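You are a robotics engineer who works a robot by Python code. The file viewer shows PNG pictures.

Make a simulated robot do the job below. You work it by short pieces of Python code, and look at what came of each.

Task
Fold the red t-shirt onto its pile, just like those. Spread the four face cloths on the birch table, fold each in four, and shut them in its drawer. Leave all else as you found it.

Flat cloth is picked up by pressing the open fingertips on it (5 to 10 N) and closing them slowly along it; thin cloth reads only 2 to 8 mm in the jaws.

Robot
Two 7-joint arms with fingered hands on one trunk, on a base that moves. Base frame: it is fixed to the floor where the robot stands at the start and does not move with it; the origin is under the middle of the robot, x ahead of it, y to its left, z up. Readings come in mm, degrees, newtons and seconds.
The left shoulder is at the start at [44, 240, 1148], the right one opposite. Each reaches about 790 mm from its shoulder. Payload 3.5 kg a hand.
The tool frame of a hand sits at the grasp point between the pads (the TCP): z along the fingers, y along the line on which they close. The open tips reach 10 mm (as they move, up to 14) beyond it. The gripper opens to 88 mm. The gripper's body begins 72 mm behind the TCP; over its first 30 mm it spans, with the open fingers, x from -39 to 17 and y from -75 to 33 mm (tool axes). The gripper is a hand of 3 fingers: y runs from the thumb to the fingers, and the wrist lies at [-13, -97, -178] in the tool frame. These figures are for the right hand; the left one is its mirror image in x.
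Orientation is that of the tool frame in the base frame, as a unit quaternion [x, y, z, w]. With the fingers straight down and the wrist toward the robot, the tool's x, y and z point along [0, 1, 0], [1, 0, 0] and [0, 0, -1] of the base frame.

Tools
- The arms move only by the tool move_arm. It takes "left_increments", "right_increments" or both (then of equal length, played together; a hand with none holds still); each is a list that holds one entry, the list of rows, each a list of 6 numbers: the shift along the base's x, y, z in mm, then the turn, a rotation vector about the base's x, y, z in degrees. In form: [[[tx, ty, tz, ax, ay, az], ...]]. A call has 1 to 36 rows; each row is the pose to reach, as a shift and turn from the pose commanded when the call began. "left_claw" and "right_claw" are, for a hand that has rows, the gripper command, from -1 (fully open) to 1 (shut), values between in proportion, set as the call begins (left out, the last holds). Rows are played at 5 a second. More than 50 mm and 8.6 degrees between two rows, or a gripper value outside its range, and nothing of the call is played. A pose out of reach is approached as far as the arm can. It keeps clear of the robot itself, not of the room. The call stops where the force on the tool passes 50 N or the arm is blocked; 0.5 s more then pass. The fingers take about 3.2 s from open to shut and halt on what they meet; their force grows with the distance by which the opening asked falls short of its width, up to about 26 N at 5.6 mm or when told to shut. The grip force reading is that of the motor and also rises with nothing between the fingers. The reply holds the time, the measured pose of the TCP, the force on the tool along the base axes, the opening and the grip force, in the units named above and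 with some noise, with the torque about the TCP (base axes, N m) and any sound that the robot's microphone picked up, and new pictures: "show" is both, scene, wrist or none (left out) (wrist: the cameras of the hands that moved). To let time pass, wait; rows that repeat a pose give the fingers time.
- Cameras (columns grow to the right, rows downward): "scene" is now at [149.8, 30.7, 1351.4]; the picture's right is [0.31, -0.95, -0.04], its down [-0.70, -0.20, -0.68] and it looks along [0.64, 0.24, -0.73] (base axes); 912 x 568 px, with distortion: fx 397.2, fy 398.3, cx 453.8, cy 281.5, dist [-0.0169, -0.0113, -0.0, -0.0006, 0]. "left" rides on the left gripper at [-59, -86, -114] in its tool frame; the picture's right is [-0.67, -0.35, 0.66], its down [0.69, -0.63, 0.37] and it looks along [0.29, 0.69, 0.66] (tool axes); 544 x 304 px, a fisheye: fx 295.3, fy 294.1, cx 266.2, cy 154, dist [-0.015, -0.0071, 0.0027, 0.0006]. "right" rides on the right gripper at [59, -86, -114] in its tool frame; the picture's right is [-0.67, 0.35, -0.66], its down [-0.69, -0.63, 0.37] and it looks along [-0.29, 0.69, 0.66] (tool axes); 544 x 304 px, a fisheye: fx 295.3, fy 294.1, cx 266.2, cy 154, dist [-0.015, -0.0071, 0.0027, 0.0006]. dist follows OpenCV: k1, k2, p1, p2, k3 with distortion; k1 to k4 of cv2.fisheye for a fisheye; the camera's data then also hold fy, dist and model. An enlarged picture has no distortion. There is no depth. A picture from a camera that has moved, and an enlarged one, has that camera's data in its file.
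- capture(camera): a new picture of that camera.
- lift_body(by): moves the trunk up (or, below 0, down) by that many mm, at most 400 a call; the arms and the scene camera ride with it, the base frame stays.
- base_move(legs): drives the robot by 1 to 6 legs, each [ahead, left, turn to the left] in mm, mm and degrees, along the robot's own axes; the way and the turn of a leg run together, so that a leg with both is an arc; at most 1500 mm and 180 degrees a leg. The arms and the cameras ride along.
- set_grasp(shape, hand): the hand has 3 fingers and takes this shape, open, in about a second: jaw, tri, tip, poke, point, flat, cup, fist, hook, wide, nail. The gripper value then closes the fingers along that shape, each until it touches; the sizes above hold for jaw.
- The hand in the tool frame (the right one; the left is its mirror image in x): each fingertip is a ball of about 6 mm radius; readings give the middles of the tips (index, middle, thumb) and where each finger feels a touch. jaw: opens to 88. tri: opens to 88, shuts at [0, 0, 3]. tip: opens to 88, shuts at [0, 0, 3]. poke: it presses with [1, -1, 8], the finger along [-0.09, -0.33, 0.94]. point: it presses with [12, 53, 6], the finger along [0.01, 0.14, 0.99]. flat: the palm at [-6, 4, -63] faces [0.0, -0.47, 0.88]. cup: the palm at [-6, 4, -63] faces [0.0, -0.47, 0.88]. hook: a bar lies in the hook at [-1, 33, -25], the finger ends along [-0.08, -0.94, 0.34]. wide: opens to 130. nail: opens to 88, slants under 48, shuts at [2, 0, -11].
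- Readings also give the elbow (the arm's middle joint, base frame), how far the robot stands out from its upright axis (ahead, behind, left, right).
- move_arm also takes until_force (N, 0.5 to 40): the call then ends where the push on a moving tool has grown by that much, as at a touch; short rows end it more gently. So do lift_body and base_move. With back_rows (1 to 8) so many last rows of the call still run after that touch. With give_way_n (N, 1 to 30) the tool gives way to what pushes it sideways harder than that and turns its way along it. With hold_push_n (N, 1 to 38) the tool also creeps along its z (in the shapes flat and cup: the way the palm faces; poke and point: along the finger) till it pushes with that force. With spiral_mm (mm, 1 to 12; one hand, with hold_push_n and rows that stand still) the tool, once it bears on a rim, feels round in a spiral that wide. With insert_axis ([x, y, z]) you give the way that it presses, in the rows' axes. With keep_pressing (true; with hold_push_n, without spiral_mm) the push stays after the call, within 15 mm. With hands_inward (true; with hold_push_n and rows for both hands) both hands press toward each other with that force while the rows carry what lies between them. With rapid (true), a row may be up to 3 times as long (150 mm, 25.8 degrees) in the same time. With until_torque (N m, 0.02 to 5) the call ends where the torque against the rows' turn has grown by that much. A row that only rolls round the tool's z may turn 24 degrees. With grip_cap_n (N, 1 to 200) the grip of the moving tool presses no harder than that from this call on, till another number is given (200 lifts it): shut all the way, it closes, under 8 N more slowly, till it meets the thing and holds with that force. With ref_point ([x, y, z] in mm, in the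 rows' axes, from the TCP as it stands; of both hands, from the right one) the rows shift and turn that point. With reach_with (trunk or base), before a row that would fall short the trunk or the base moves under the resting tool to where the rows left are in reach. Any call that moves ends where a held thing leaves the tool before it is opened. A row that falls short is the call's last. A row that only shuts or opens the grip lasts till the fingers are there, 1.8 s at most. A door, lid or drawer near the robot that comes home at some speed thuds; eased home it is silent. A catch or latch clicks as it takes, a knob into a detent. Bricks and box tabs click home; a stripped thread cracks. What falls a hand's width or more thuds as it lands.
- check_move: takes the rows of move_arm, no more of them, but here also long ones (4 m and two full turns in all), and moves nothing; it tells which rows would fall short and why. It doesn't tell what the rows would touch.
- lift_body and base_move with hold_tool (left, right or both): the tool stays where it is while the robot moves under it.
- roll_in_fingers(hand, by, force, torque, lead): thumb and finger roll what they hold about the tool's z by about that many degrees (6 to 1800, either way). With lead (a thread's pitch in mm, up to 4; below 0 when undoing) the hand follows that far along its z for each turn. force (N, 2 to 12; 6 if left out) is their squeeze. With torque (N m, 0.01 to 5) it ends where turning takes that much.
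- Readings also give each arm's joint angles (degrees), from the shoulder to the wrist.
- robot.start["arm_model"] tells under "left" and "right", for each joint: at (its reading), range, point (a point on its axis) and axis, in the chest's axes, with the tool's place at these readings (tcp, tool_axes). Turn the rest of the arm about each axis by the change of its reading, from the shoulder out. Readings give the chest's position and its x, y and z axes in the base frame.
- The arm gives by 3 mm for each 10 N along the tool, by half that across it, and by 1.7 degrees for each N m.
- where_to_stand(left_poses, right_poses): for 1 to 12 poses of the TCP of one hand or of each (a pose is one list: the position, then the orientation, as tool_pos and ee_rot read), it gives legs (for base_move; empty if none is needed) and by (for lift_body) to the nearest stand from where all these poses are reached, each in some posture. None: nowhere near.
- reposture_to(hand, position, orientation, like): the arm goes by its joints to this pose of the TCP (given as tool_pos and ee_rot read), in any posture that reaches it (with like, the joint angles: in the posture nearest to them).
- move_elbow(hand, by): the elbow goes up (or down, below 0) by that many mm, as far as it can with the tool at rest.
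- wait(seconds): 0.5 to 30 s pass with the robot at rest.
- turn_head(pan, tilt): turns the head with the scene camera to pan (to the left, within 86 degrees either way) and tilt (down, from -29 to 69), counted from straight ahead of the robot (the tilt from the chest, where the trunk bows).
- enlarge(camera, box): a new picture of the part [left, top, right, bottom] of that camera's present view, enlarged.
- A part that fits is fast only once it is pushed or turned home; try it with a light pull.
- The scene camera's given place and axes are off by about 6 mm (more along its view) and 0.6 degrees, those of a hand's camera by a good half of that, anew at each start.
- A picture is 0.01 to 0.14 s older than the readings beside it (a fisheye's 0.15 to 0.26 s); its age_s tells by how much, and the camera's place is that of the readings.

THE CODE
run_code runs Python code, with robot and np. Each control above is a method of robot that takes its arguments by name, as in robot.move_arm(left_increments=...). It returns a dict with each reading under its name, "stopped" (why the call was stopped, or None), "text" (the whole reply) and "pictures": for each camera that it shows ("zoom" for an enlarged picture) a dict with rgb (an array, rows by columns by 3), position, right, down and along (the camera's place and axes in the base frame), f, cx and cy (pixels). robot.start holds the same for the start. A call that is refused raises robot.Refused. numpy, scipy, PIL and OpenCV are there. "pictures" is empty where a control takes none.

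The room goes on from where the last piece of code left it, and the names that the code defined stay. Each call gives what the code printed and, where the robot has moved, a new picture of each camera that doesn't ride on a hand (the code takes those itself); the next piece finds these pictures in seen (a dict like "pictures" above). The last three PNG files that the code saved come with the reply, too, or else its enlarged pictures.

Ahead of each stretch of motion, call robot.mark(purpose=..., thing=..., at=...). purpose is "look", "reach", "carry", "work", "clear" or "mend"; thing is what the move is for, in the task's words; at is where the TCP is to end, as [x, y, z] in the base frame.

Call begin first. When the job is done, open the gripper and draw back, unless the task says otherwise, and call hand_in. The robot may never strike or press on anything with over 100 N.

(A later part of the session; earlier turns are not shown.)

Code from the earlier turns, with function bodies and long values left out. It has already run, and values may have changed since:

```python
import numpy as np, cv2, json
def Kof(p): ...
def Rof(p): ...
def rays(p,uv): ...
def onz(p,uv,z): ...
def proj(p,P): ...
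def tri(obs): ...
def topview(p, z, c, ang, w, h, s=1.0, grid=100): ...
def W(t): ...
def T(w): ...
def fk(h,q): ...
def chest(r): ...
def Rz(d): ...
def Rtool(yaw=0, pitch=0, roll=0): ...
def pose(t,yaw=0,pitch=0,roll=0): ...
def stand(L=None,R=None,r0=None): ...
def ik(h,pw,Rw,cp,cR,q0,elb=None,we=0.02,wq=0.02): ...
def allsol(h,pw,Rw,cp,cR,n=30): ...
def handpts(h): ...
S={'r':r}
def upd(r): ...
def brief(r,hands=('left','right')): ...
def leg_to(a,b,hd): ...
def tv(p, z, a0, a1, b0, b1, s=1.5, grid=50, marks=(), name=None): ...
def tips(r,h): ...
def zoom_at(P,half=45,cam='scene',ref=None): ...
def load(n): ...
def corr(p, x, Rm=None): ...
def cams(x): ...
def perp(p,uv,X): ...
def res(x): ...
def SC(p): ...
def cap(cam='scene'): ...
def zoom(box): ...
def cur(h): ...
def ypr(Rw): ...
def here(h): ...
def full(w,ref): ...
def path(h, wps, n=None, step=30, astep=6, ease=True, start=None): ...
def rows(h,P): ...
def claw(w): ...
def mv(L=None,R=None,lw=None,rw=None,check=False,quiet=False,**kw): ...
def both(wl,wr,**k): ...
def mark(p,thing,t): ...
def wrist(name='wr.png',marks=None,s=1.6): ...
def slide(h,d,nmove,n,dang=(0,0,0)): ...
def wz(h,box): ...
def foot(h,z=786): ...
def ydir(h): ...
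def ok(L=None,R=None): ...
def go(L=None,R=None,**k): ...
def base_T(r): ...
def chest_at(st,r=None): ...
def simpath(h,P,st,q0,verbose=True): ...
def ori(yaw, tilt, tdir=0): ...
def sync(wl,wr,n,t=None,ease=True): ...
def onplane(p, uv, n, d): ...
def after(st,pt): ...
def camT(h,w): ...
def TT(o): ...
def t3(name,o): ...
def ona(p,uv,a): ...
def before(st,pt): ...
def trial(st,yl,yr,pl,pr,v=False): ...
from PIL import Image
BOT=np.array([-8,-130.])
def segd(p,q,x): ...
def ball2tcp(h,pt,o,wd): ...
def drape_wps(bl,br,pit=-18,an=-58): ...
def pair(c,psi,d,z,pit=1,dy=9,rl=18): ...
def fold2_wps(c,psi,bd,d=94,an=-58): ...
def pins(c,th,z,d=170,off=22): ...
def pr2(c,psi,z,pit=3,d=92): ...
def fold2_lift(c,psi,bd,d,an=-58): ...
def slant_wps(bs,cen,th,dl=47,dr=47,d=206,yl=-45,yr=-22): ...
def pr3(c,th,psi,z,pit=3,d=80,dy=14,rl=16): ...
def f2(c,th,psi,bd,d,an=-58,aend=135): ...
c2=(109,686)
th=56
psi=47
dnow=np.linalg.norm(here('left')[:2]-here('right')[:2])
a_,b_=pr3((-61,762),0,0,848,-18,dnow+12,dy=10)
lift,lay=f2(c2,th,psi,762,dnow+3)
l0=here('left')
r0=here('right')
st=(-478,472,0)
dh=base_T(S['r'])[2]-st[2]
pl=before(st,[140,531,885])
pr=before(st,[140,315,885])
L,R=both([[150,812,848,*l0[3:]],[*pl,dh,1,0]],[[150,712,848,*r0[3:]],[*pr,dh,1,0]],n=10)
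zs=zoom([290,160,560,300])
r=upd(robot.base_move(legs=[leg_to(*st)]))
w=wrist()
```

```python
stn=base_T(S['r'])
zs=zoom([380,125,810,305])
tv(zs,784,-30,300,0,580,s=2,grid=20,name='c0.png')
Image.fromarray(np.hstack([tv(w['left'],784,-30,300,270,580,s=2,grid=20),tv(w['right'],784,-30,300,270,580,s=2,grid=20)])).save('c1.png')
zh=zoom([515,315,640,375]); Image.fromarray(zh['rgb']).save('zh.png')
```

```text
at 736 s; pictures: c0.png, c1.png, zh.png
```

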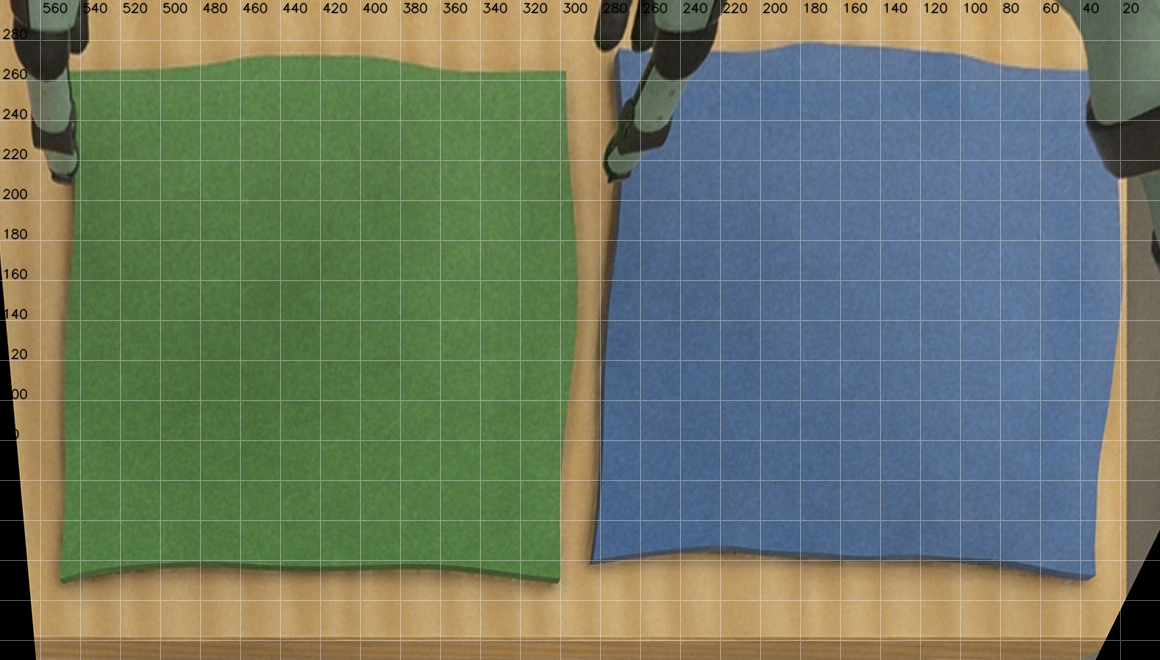

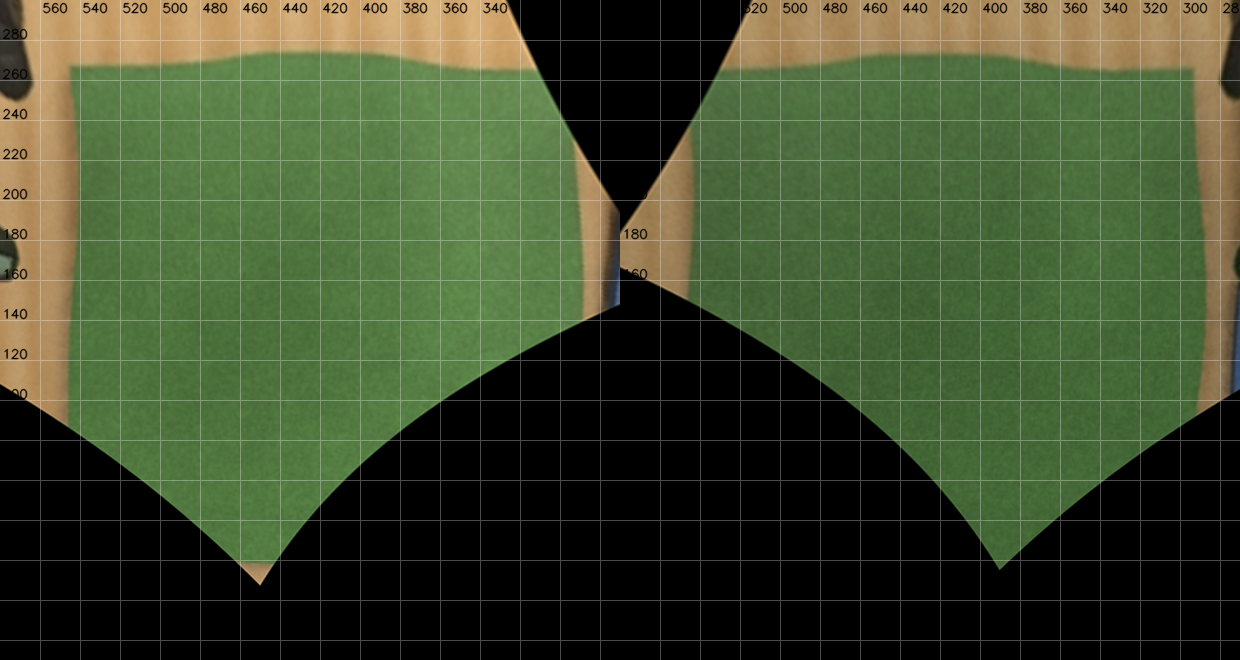

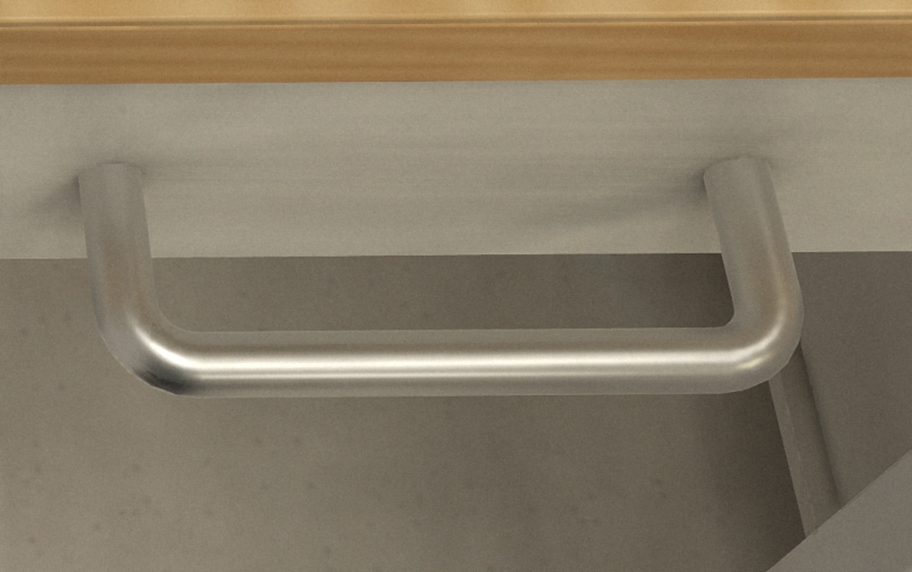

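```python
def fold1_path(pl,pr,bs,cen,d,th=-47,an=-56):
    bl,br=bs+d/2,bs-d/2
    wl=[[pl[0]-4,pl[1],850,0,-2,0],[pl[0]*0.68,pl[1]*0.7+bl*0.3,908,0,-6,0],[12,bl,922,0,-12,0],[an,bl,903,0,-18,0],[an-3,bl,852,0,-18,0]]
    wr=[[pr[0]-4,pr[1],850,0,-2,0],[pr[0]*0.68,pr[1]*0.7+br*0.3,908,0,-6,0],[12,br,922,0,-12,0],[an,br,903,0,-18,0],[an-3,br,852,0,-18,0]]
    sl,sr=slant_wps(bs,cen,th,47,47,d,yl=-45,yr=-26)
    return wl+sl,wr+sr
plG,prG=(140,527),(139,311)
wl,wr=fold1_path(plG,prG,440,(122,425),215)
L,R=sync([[*plG,793,0,1,0]]+wl,[[*prG,793,0,1,0]]+wr,n=36); mv(L,R,check=True)
for h,P in (('left',L),('right',R)):
    o=simpath(h,P,stn,S['r'][h+'_joint angles'],verbose=False); print(h,o[-1][0].round(),[x[3].round().tolist() for x in o][::4])
print('bottle',min(np.linalg.norm(x[3][:2]-BOT) for x in o))
```

```text
every row is in reach
left [ 96.  18. -59.  43.  84. -75.  16.] [[-73.0, 806.0, 1013.0], [-78.0, 802.0, 976.0], [-71.0, 801.0, 1012.0], [-79.0, 825.0, 1067.0], [-94.0, 847.0, 1099.0], [-89.0, 847.0, 1037.0], [-78.0, 818.0, 1008.0], [-64.0, 768.0, 993.0], [-58.0, 710.0, 991.0]]
right [  71.   54.  -47.  106.   97. -112.  126.] [[-118.0, 82.0, 939.0], [-135.0, 80.0, 906.0], [-118.0, 80.0, 942.0], [-112.0, 64.0, 1004.0], [-125.0, 43.0, 1047.0], [-132.0, 44.0, 981.0], [-129.0, 55.0, 959.0], [-128.0, 59.0, 954.0], [-128.0, 59.0, 952.0]]
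bottle 207.7865310347326
at 736 s; pictures: scene
```

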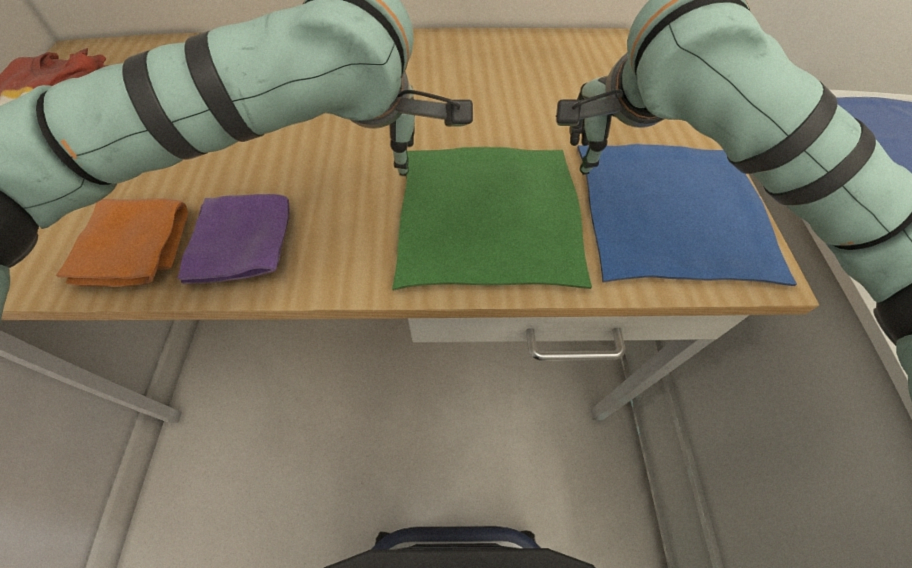

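```python
L,R=both([[*plG,800,0,1,0]],[[*prG,800,0,1,0]],n=5); go(L,R)
mv(slide('left',[0,0,0],1,5),slide('right',[0,0,0],1,5),hold_push_n=6)
r=mv(slide('left',[0,0,0],1,8),slide('right',[0,0,0],1,8),lw=0,rw=0,hold_push_n=6)
assert r['left_finger_force']>15 and r['right_finger_force']>15
dnow=np.linalg.norm(here('left')[:2]-here('right')[:2]); print(dnow)
wl,wr=fold1_path(plG,prG,440,(122,425),dnow-1)
L,R=sync(wl,wr,n=27)
mark('work','green face cloth',R[-1])
go(L,R)
zs=zoom([380,130,640,330]); Image.fromarray(zs['rgb']).save('zs.png')
```

```text
t 737.6 stopped None
left T [140.2 527.6 800.1] F [ 0.4 -0.7 -0.3] w 34.7 gf 0.0 q [ 85.  41. -65.  97.  70. -96. 104.] elb [-79. 804. 978.]
right T [139.  312.1 799.9] F [ 1.9  2.2 -0.3] w 36.2 gf 0.0 q [  64.   46.  -39.  104.   67. -102.   86.] elb [-137.   81.  910.]
base [-479.  474.    0.] -0.6 chest [-418.  473. 1039.] out [670.0, 260.0, 390.0, 460.0]
  > ["left joints allow a turn about the tool's z of: [130.0, -50.0]", "right joints allow a turn about the tool's z of: [50.0, -150.0]"]
t 739.1 stopped None
left T [139.9 527.9 792.3] F [-0.3 -0.9  7.7] w 34.9 gf 0.1 q [ 84.  41. -66.  96.  69. -95. 103.] elb [-80. 803. 973.]
right T [138.5 312.2 792.3] F [0.3 0.9 5.2] w 36.4 gf 0.1 q [  63.   46.  -40.  103.   65. -100.   85.] elb [-139.   82.  906.]
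base [-479.  474.    0.] -0.6 chest [-420.  473. 1040.] out [670.0, 260.0, 390.0, 460.0]
  > ["left joints allow a turn about the tool's z of: [130.0, -90.0]", "right joints allow a turn about the tool's z of: [50.0, -140.0]"]
t 742.6 stopped None
left T [139.4 528.  792.8] F [-1.6 -1.4  5.5] w 0.0 gf 26.3 q [ 84.  41. -66.  96.  69. -95. 103.] elb [-81. 803. 973.]
right T [138.3 312.7 792.6] F [-1.8  1.2  6.4] w 0.0 gf 26.4 q [  63.   46.  -40.  103.   65. -100.   85.] elb [-139.   82.  906.]
base [-479.  474.    0.] -0.6 chest [-420.  473. 1040.] out [650.0, 260.0, 390.0, 460.0]
  > ["left joints allow a turn about the tool's z of: [130.0, -50.0]", "right joints allow a turn about the tool's z of: [50.0, -140.0]"]
215.2848578047235
t 748.5 stopped None
left T [234.3 462.3 801.8] F [-1.3  0.1  1. ] w 0.0 gf 25.9 q [ 96.  16. -56.  42.  82. -76.  16.] elb [-63. 666. 994.]
right T [ 76.9 316.8 800.9] F [ 1.2  2.2 -1.5] w 0.0 gf 25.8 q [  69.   52.  -44.  106.   97. -115.  127.] elb [-135.   63.  943.]
base [-479.  474.    0.] -0.6 chest [-418.  472. 1040.] out [750.0, 260.0, 300.0, 480.0]
  > ["left joints allow a turn about the tool's z of: [10.0, -70.0]", "right joints allow a turn about the tool's z of: [70.0, -150.0]"]
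at 748 s; pictures: scene, zs.png
```

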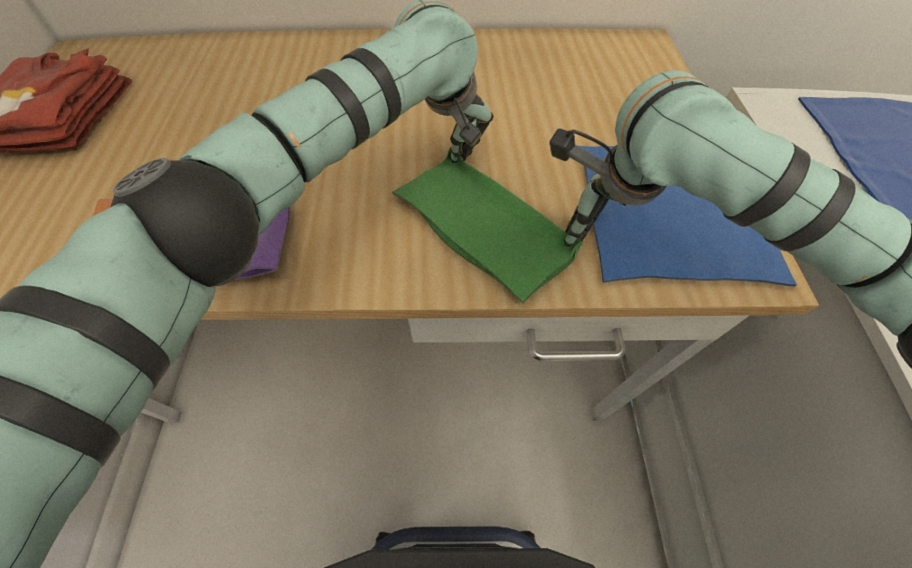

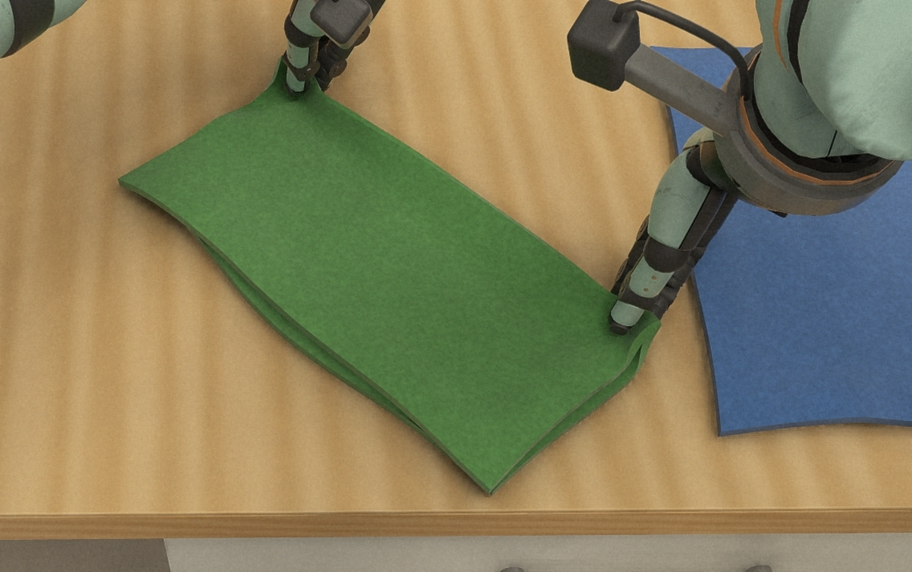

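```python
print(here('left'),here('right'))
```

```text
[234.26473641 462.31747022 801.8        -44.58908317  -9.96614271  11.78075741] [ 76.9114468  316.83516117 800.9        -26.04500159 -21.95466251   9.9102179 ]
at 748 s; pictures: none, as the robot has not moved
```

```python
c=cap(); Image.fromarray(c['rgb']).save('s.png')
tv(c,784,-60,420,-20,1050,s=1.2,name='tv.png')
brief(S['r'])
```

```text
t 748.5 stopped None
left T [234.3 462.3 801.8] F [-1.3  0.1  1. ] w 0.0 gf 25.9 q [ 96.  16. -56.  42.  82. -76.  16.] elb [-63. 666. 994.]
right T [ 76.9 316.8 800.9] F [ 1.2  2.2 -1.5] w 0.0 gf 25.8 q [  69.   52.  -44.  106.   97. -115.  127.] elb [-135.   63.  943.]
base [-479.  474.    0.] -0.6 chest [-418.  472. 1040.] out [750.0, 260.0, 300.0, 480.0]
at 748 s; pictures: s.png, tv.png
```

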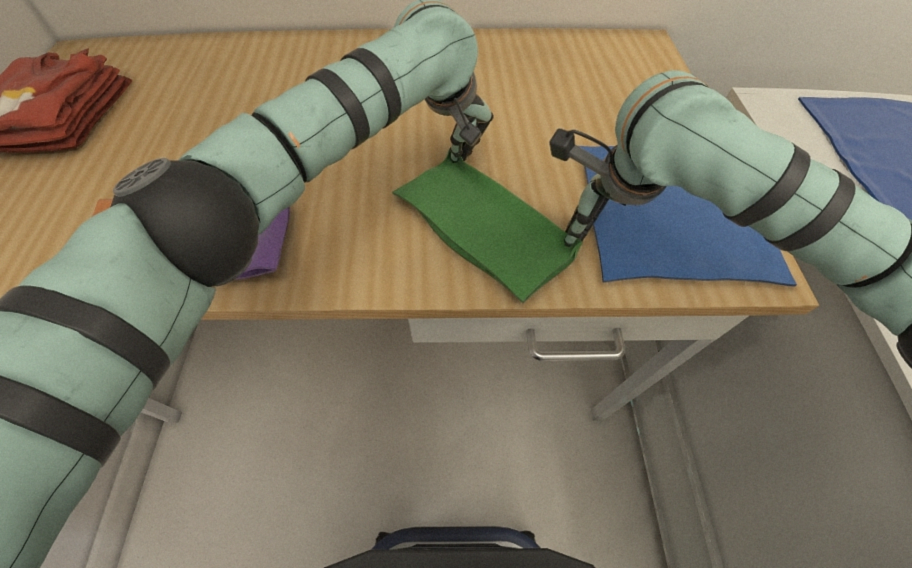

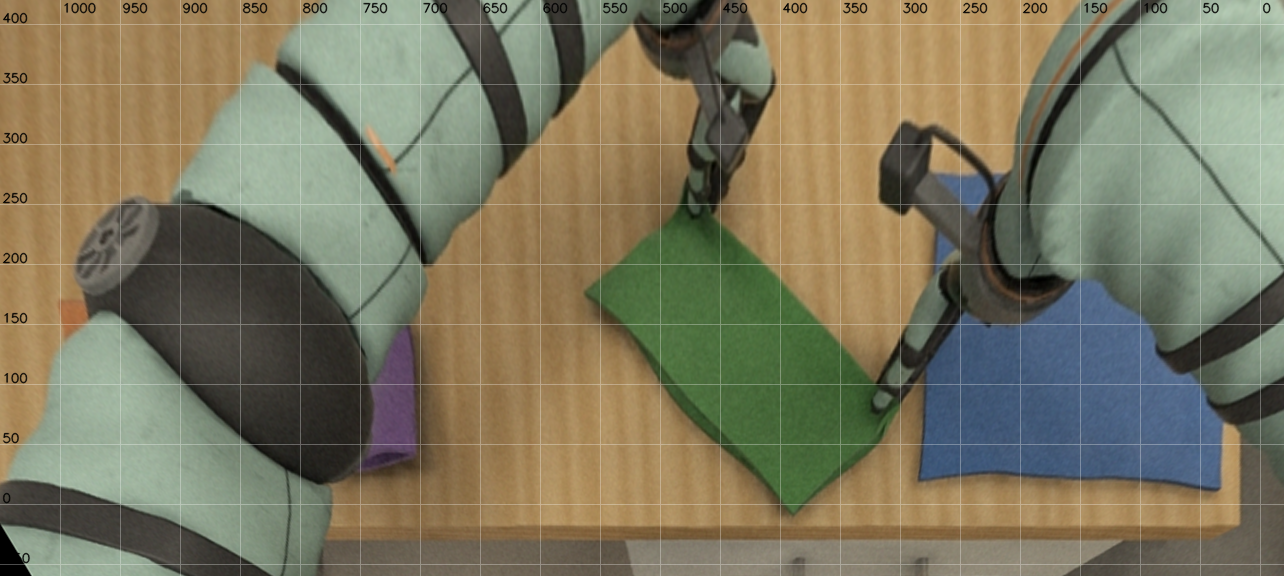

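```python
wl,wr=pair((125,420),10,185,868,rl=12)
mark('clear','green face cloth',wl)
L=slide('left',[3.5,-3.5,6],5,6); R=slide('right',[3.5,-3.5,6],5,6)
r=go(L,R,lw=40,rw=40)
pl=here('left');pr=here('right')
L,R=sync([[pl[0]-2,pl[1],838,*pl[3:]],wl],[[pr[0]+2,pr[1],838,*pr[3:]],wr],n=12)
r=go(L,R)
c=cap(); tv(c,786,-60,340,200,800,s=2,name='tv.png'); w=wrist()
```

```text
t 750.5 stopped None
left T [237.  459.8 807.3] F [-0.9  0.7 -0.6] w 40.7 gf 0.1 q [ 96.  16. -56.  40.  82. -76.  16.] elb [-63. 660. 998.]
right T [ 80.4 313.  806.4] F [ 0.8  0.8 -2.3] w 40.0 gf 0.1 q [  69.   53.  -43.  105.   98. -115.  126.] elb [-135.   62.  947.]
base [-479.  474.    0.] -0.6 chest [-418.  472. 1040.] out [760.0, 260.0, 300.0, 480.0]
  > ["left joints allow a turn about the tool's z of: [10.0, -60.0]", "right joints allow a turn about the tool's z of: [70.0, -150.0]"]
t 754.2 stopped None
left T [108.9 511.4 867.7] F [-0.5 -0.7  0.1] w 40.7 gf 0.1 q [  84.   46.  -55.  108.   77. -100.  111.] elb [-87. 827. 985.]
right T [141.1 329.5 868.3] F [-0.8  0.4 -2.1] w 40.0 gf 0.1 q [ 65.  46. -25. 100.  86. -95.  60.] elb [-135.   78.  918.]
base [-479.  474.    0.] -0.6 chest [-417.  473. 1039.] out [680.0, 260.0, 420.0, 470.0]
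  > ["left joints allow a turn about the tool's z of: [160.0, -50.0]", "right joints allow a turn about the tool's z of: [80.0, -110.0]"]
at 754 s; pictures: scene, tv.png, wr.png
```

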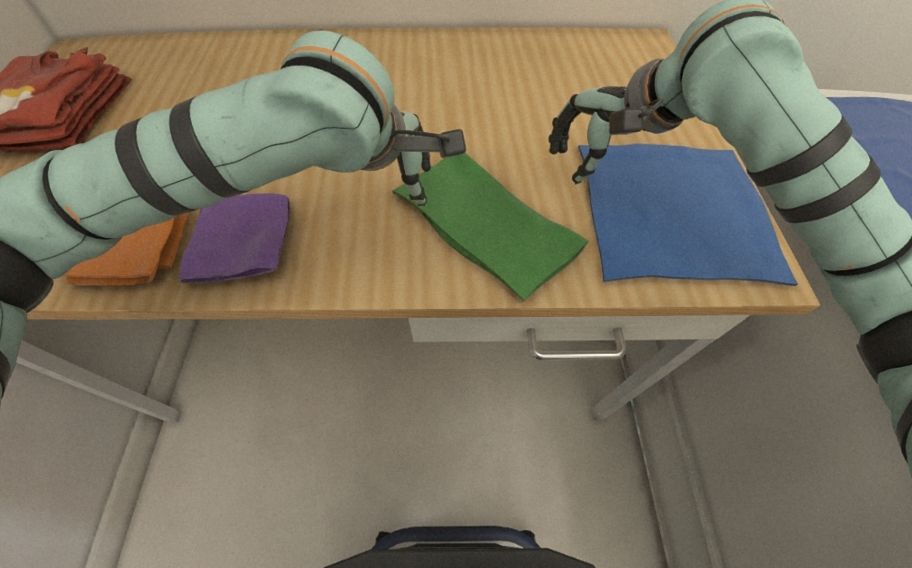

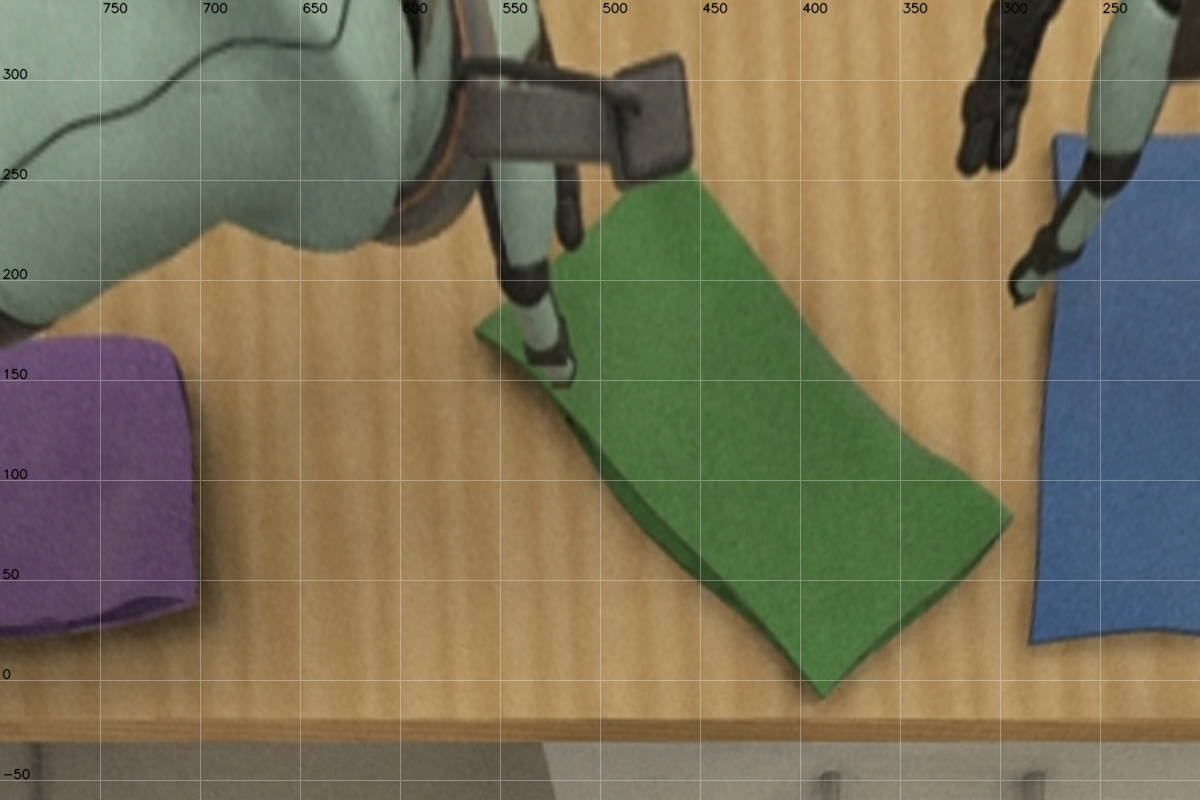

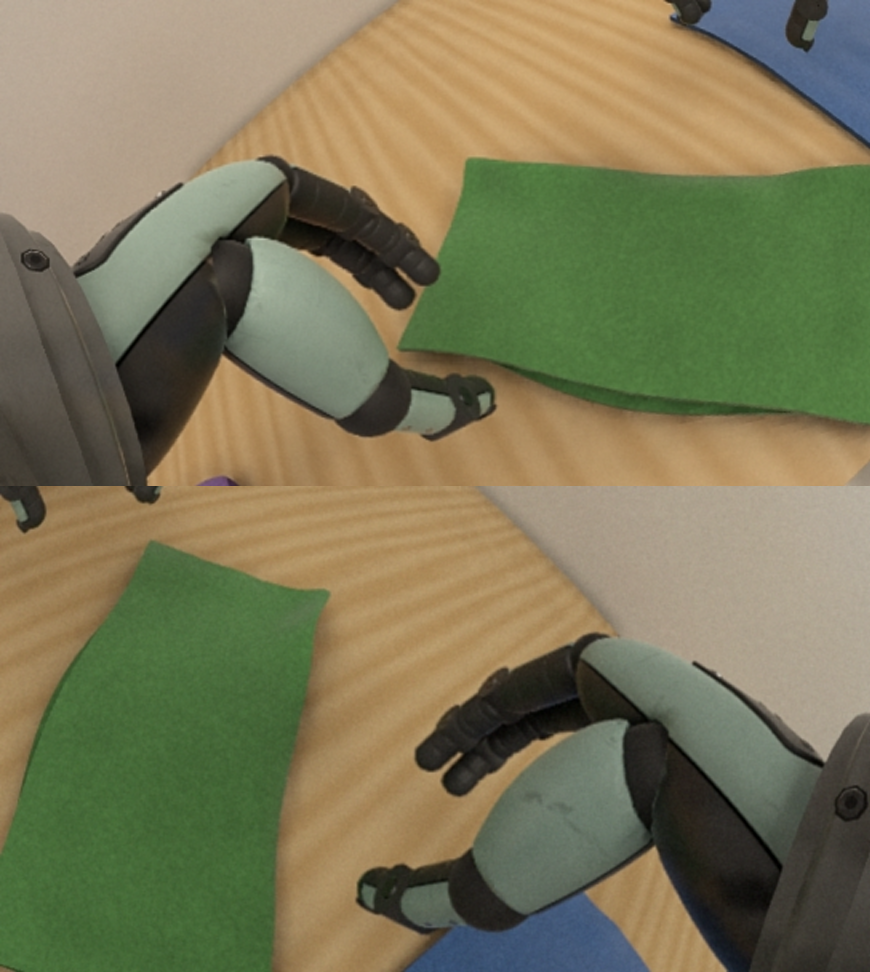

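```python
a=tv(w['left'],787,-40,300,260,600,s=2); b=tv(w['right'],787,-40,300,260,600,s=2)
z=zoom([370,130,620,320]); cc=tv(z,787,-40,300,260,600,s=2)
Image.fromarray(np.hstack([a,b,cc])).save('tv.png')
```

```text
at 754 s; pictures: none, as the robot has not moved
```

View tv.png

```text
The path tv.png is not an absolute path, it should start with `/`. Maybe you meant /tv.png?
```

```python
import os; print(os.getcwd())
Image.fromarray(np.hstack([a,b,cc])).save('tv3.png')
```

```text
/workdir/runs/start0
at 754 s; pictures: none, as the robot has not moved
```

View /workdir/runs/start0/tv3.png

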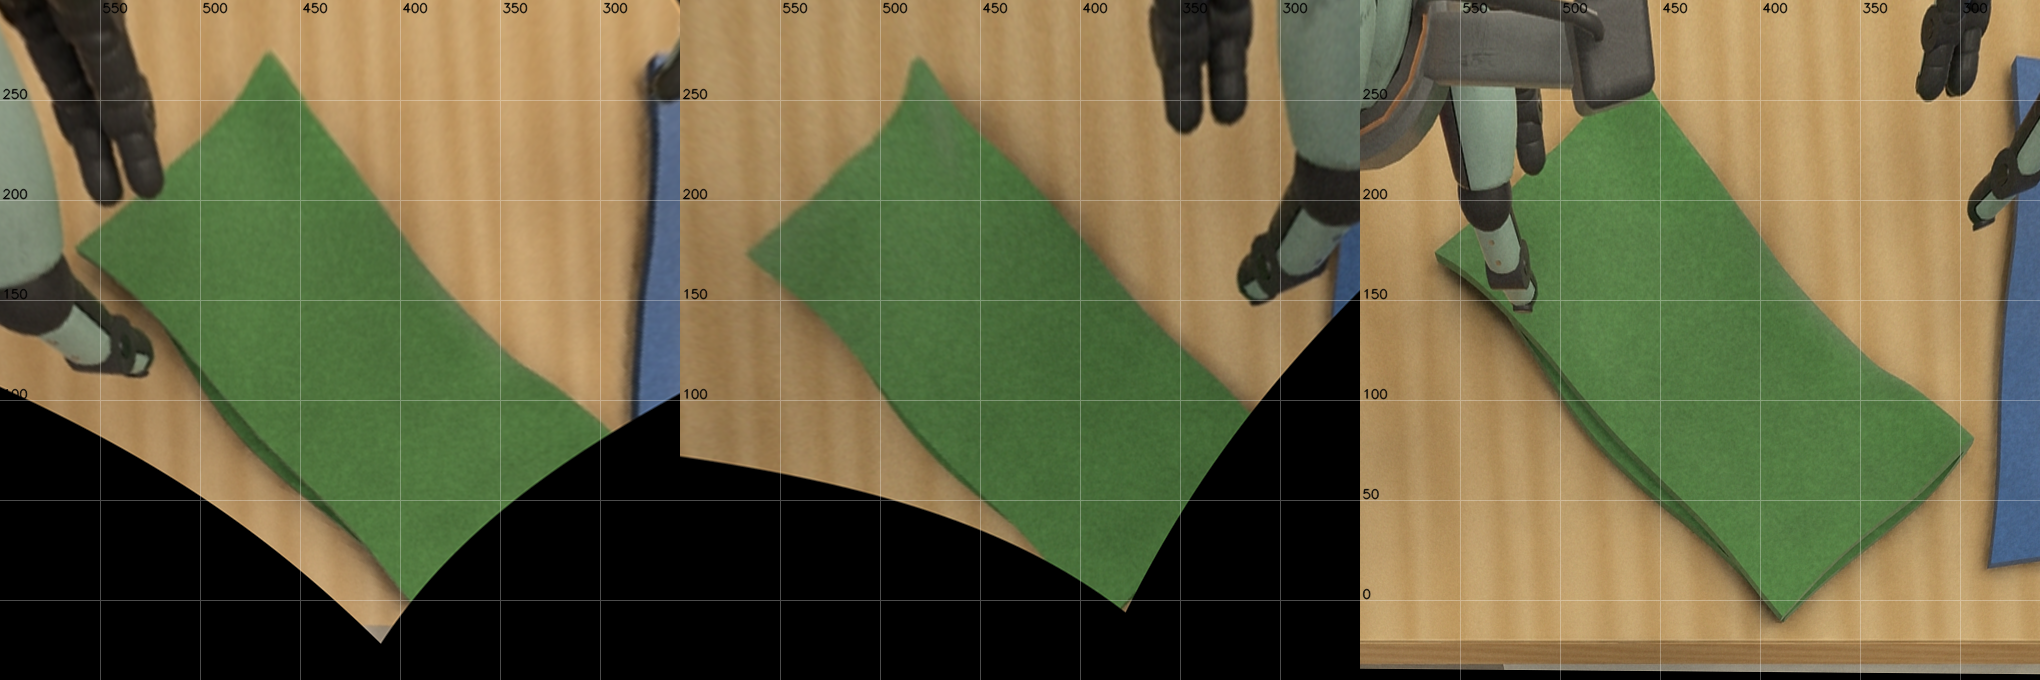

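```python
cg=(118,426.5); th=42.5; psi=42.5; dd=92
hl,hr=pr3(cg,th,psi,842,3,dd); dl,dr=pr3(cg,th,psi,805,3,dd)
print(np.round(hl),np.round(hr))
lift,lay=f2(cg,th,psi,618,dd)
st=base_T(S['r']); print(st)
for i,h in enumerate(('left','right')):
    P=path(h,[(hl,hr)[i],(dl,dr)[i]],n=8)
    P2=np.array([x[i] for x in lift+lay])
    o=simpath(h,np.vstack([P,P2]),st,S['r'][h+'_joint angles'],verbose=False)
    for (q,e,er,el),p in list(zip(o,np.vstack([P,P2])))[5:]: print(h,np.round(p),round(e,1),round(er,1),q.round(),el.round())
```

```text
[ 87. 460. 842.  28.   3. -15.] [149. 393. 842.  57.   3.  15.]
[-478.6174981   474.31662474   -0.6       ]
left [ 87. 460. 842.  28.   3. -15.] 0.0 0.0 [  90.   32.  -67.  105.   81. -126.  161.] [-62. 747. 984.]
left [ 87. 460. 823.  28.   3. -15.] 0.0 0.0 [  89.   31.  -68.  104.   78. -124.  161.] [-64. 748. 973.]
left [ 87. 460. 805.  28.   3. -15.] 0.0 0.0 [  87.   31.  -69.  103.   75. -121.  160.] [-67. 747. 963.]
left [ 83. 460. 855.  28.   2. -16.] 0.0 0.0 [  92.   33.  -67.  106.   85. -126.  163.] [-60. 749. 996.]
left [ 49. 531. 915.  14.  -4. -17.] 0.0 0.0 [  86.   51.  -50.  121.   95. -118.  140.] [ -90.  846. 1009.]
left [ -7. 663. 922.  -6. -11. -19.] 0.1 0.0 [  54.   66.  -11.  128.  114. -113.   99.] [-196.  949.  957.]
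left [-58. 664. 902. -15. -17. -20.] 0.0 0.0 [  48.   68.   -8.  132.  123. -112.   94.] [-218.  961.  951.]
left [-61. 664. 850. -15. -17. -20.] 0.0 0.0 [  39.   62.   -8.  134.  113. -111.   90.] [-238.  954.  907.]
left [-30. 664. 831. -15. -20. -21.] 0.0 0.0 [  42.   58.  -12.  125.  112. -112.   86.] [-221.  938.  894.]
left [ 15. 664. 821. -15. -22. -22.] 0.0 0.0 [  48.   53.  -16.  112.  111. -114.   81.] [-194.  915.  890.]
left [ 70. 664. 815. -16. -25. -23.] 0.0 0.0 [  56.   48.  -19.   96.  111. -117.   75.] [-158.  883.  895.]
left [135. 664. 811. -16. -25. -23.] 0.0 0.0 [  65.   41.  -20.   75.  106. -116.   63.] [-120.  841.  909.]
right [149. 392. 845.  56.   3.  15.] 0.0 0.0 [ 71.  32. -23.  74. 106. -97.  14.] [-100.  147.  910.]
right [149. 393. 828.  57.   3.  15.] 0.0 0.0 [ 70.  32. -23.  73. 104. -96.  12.] [-104.  149.  902.]
right [149. 393. 805.  57.   3.  15.] 0.0 0.0 [ 68.  30. -23.  72. 102. -94.   9.] [-109.  151.  891.]
right [145. 393. 855.  57.   2.  16.] 0.0 0.0 [ 73.  33. -24.  75. 108. -99.  16.] [-97. 145. 918.]
right [ 92. 450. 915.  42.  -4.  17.] 0.0 0.0 [  79.   36.  -32.   93.  104. -101.   55.] [-84. 145. 951.]
right [  7. 573. 922.  23. -11.  19.] 0.0 0.0 [  91.   25.  -48.  101.   97. -108.  104.] [-61. 223. 986.]
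right [-58. 572. 902.  15. -17.  20.] 0.0 0.0 [  93.   27.  -55.  112.  102. -109.  128.] [-60. 217. 996.]
right [-61. 572. 850.  15. -17.  20.] 0.0 0.0 [  86.   26.  -58.  113.   93. -107.  125.] [-69. 213. 955.]
right [-30. 572. 831.  15. -20.  21.] 0.0 0.0 [  83.   25.  -56.  104.   92. -103.  116.] [-74. 214. 940.]
right [ 15. 572. 821.  15. -22.  22.] 0.0 0.0 [  83.   23.  -54.   93.   93. -100.  104.] [-75. 223. 937.]
right [ 70. 572. 815.  16. -25.  23.] 0.0 0.0 [ 85.  18. -50.  75.  95. -98.  91.] [-72. 247. 944.]
right [135. 572. 811.  16. -25.  23.] 0.1 0.0 [ 92.  11. -47.  49.  95. -92.  72.] [-70. 292. 969.]
at 754 s; pictures: none, as the robot has not moved
```

```python
mark('reach','green face cloth',dl)
L,R=sync([hl],[hr],n=9)
r=go(L,R,lw=42,rw=42)
w=wrist('wr.png',marks=np.vstack([[*dl[:2],788],[*dr[:2],788]]))
print(T(tips(r,'left')).round(),T(tips(r,'right')).round())
```

```text
t 756.6 stopped None
left T [ 86.7 459.8 842.7] F [ 1.4  0.3 -0.9] w 41.9 gf 0.0 q [  90.   31.  -66.  105.   83. -128.  163.] elb [-64. 746. 984.]
right T [148.2 392.3 842.4] F [ 0.9 -1.2 -0.9] w 41.4 gf 0.1 q [ 71.  34. -25.  75. 107. -95.  14.] elb [-103.  143.  915.]
base [-479.  474.    0.] -0.6 chest [-417.  473. 1039.] out [680.0, 260.0, 330.0, 410.0]
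  > ["left joints allow a turn about the tool's z of: [90.0, 0.0]", "right joints allow a turn about the tool's z of: [150.0, -50.0]"]
[[113. 468. 843.]
 [107. 481. 839.]
 [ 63. 446. 839.]] [[159. 418. 841.]
 [169. 411. 839.]
 [132. 370. 838.]]
at 757 s; pictures: scene, wr.png
```

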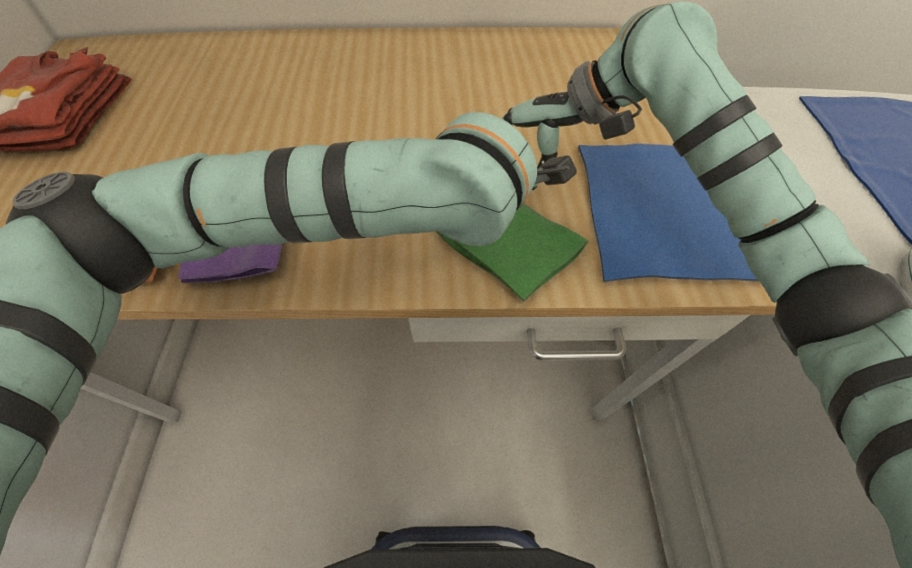

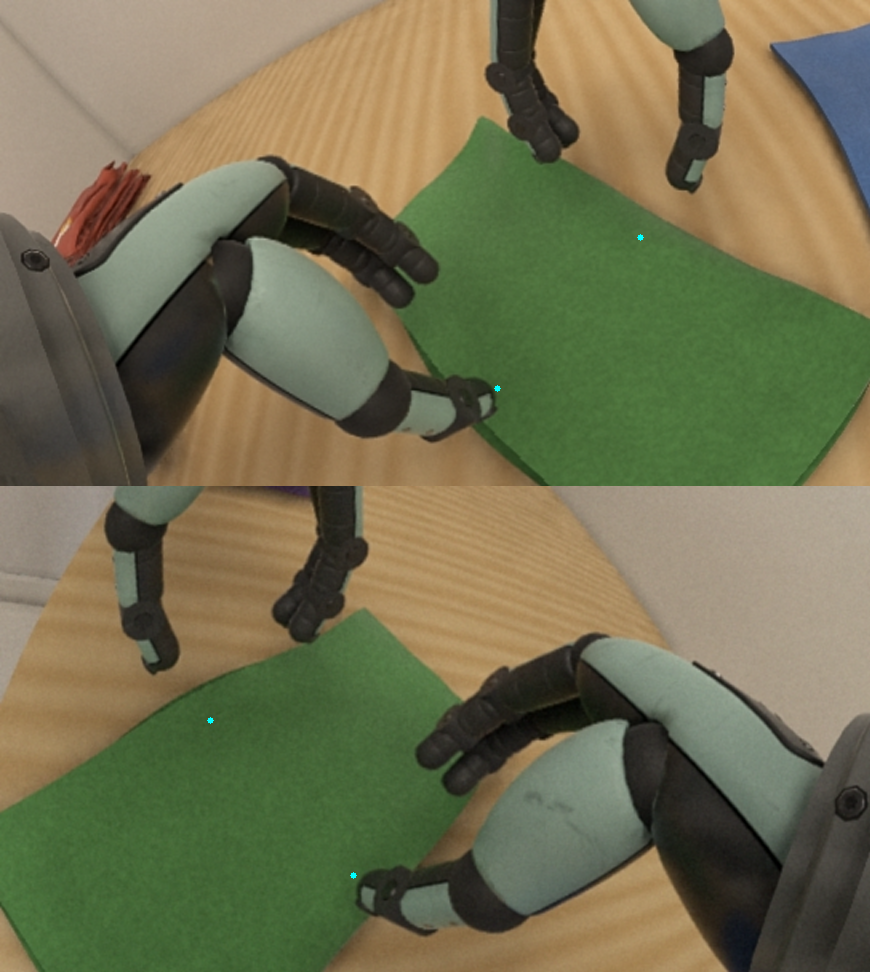

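```python
fm=[tuple(x[:2]) for x in np.vstack([foot('left'),foot('right')])]
a=tv(w['left'],789,-20,280,290,580,s=2,marks=fm); b=tv(w['right'],789,-20,280,290,580,s=2,marks=fm)
Image.fromarray(np.hstack([a,b])).save('tv.png')
```

```text
at 757 s; pictures: tv.png
```

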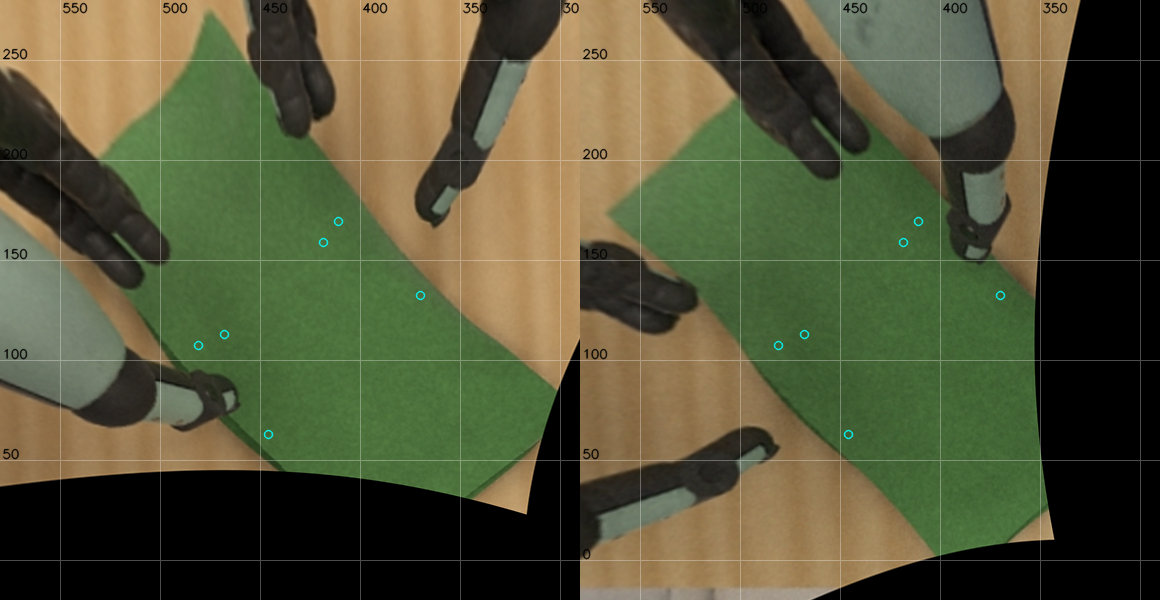

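```python
dd=88
dl,dr=pr3(cg,th,psi,805,3,dd)
L,R=sync([dl],[dr],n=4)
r=go(L,R)
mark('work','green face cloth',dl)
L=slide('left',[0,0,0],1,6); R=slide('right',[0,0,0],1,6)
r=mv(L,R,hold_push_n=6)
L=slide('left',[0,0,0],1,9); R=slide('right',[0,0,0],1,9)
r=mv(L,R,lw=0,rw=0,hold_push_n=6)
w=wrist('wr.png')
```

```text
t 757.9 stopped None
left T [ 87.8 459.4 804.6] F [0.9 0.1 0.4] w 41.9 gf 0.1 q [  86.   30.  -68.  103.   75. -123.  160.] elb [-70. 747. 960.]
right T [148.6 394.5 804.9] F [ 1.   1.8 -1.4] w 41.4 gf 0.1 q [ 68.  32. -25.  74. 104. -92.   9.] elb [-111.  147.  896.]
base [-479.  474.    0.] -0.6 chest [-417.  473. 1039.] out [680.0, 260.0, 330.0, 400.0]
  > ["left joints allow a turn about the tool's z of: [90.0, -10.0]", "right joints allow a turn about the tool's z of: [150.0, -50.0]"]
t 759.6 stopped None
left T [ 89.1 457.2 796.6] F [0.9 0.9 4.1] w 41.8 gf 0.0 q [  86.   29.  -69.  102.   73. -122.  159.] elb [-71. 744. 955.]
right T [146.  396.8 795.6] F [ 1.6 -2.1  5.1] w 41.6 gf 0.1 q [ 67.  31. -25.  73. 102. -91.   8.] elb [-114.  148.  891.]
base [-479.  474.    0.] -0.6 chest [-419.  472. 1039.] out [670.0, 260.0, 330.0, 400.0]
  > ["left joints allow a turn about the tool's z of: [90.0, -10.0]", "right joints allow a turn about the tool's z of: [150.0, -50.0]"]
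t 763.6 stopped None
left T [ 89.8 456.1 796.1] F [ 1.4 -1.   6.6] w 0.0 gf 26.3 q [  86.   29.  -69.  101.   73. -121.  159.] elb [-71. 743. 954.]
right T [145.  397.6 794.7] F [0.6 0.5 6.3] w 1.6 gf 26.4 q [ 67.  31. -25.  73. 102. -91.   8.] elb [-114.  149.  890.]
base [-479.  474.    0.] -0.6 chest [-419.  472. 1039.] out [670.0, 260.0, 330.0, 400.0]
  > ["left joints allow a turn about the tool's z of: [90.0, -10.0]", "right joints allow a turn about the tool's z of: [150.0, -50.0]"]
at 764 s; pictures: scene, wr.png
```

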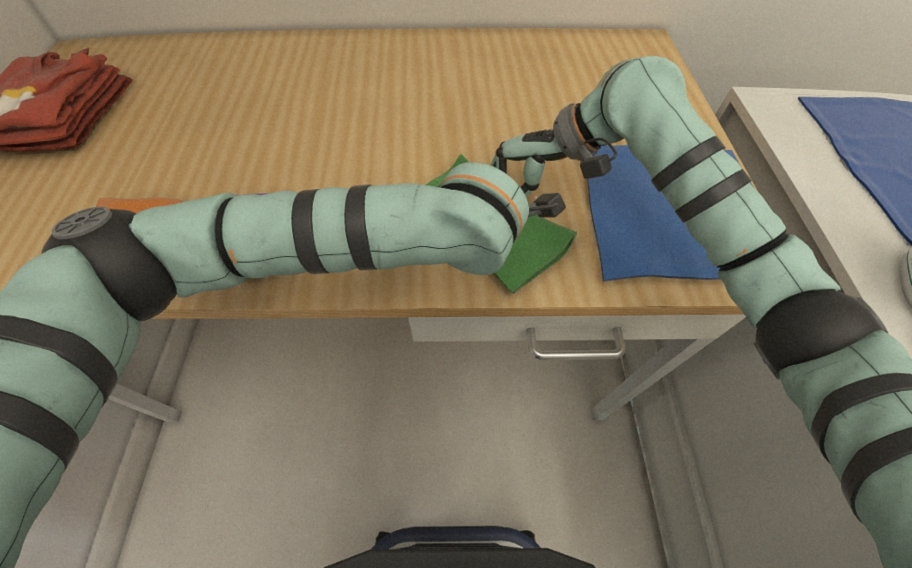

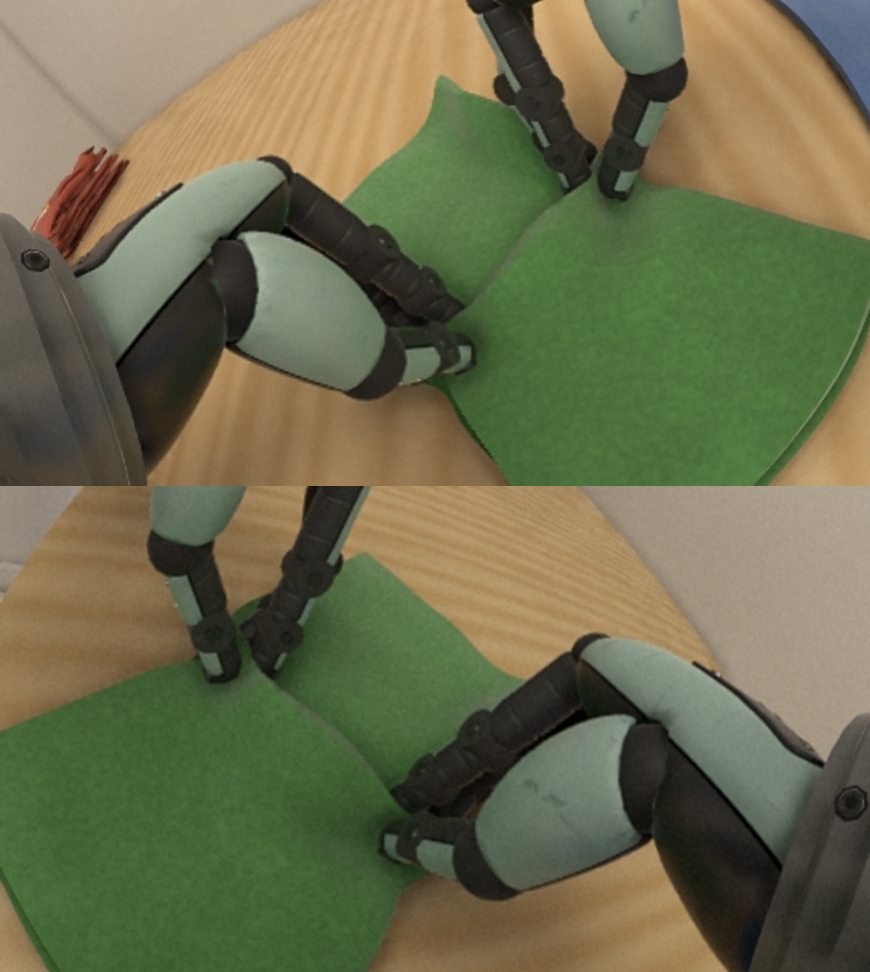

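```python
pl=here('left');pr=here('right'); cn=(pl[:2]+pr[:2])/2; v=pl[:2]-pr[:2]; dn=np.linalg.norm(v); thn=np.degrees(np.arctan2(-v[0],v[1])); print(cn,dn,thn)
lift,lay=f2(cn,thn,psi,618,dn)
mark('work','green face cloth',lay[-1][0])
L,R=sync([x[0] for x in lift],[x[1] for x in lift],n=18)
r=go(L,R)
w=wrist('wr.png')
```

```text
[117.39964773 426.80742169] 80.3756804014747 43.3053140072367
t 768.3 stopped None
left T [-61.  658.7 846.7] F [ 0.9 -1.9  0.5] w 0.0 gf 25.6 q [ 45.  73. -20. 134. 108. -94.  86.] elb [-238.  975.  963.]
right T [-61.  576.6 846. ] F [ 0.8  2.1 -2.1] w 1.4 gf 26.1 q [  87.   26.  -60.  113.   92. -104.  125.] elb [-70. 213. 963.]
base [-479.  474.    0.] -0.6 chest [-419.  474. 1039.] out [480.0, 260.0, 580.0, 320.0]
  > ["left joints allow a turn about the tool's z of: [90.0, -110.0]", "right joints allow a turn about the tool's z of: [80.0, -150.0]"]
at 768 s; pictures: scene, wr.png
```

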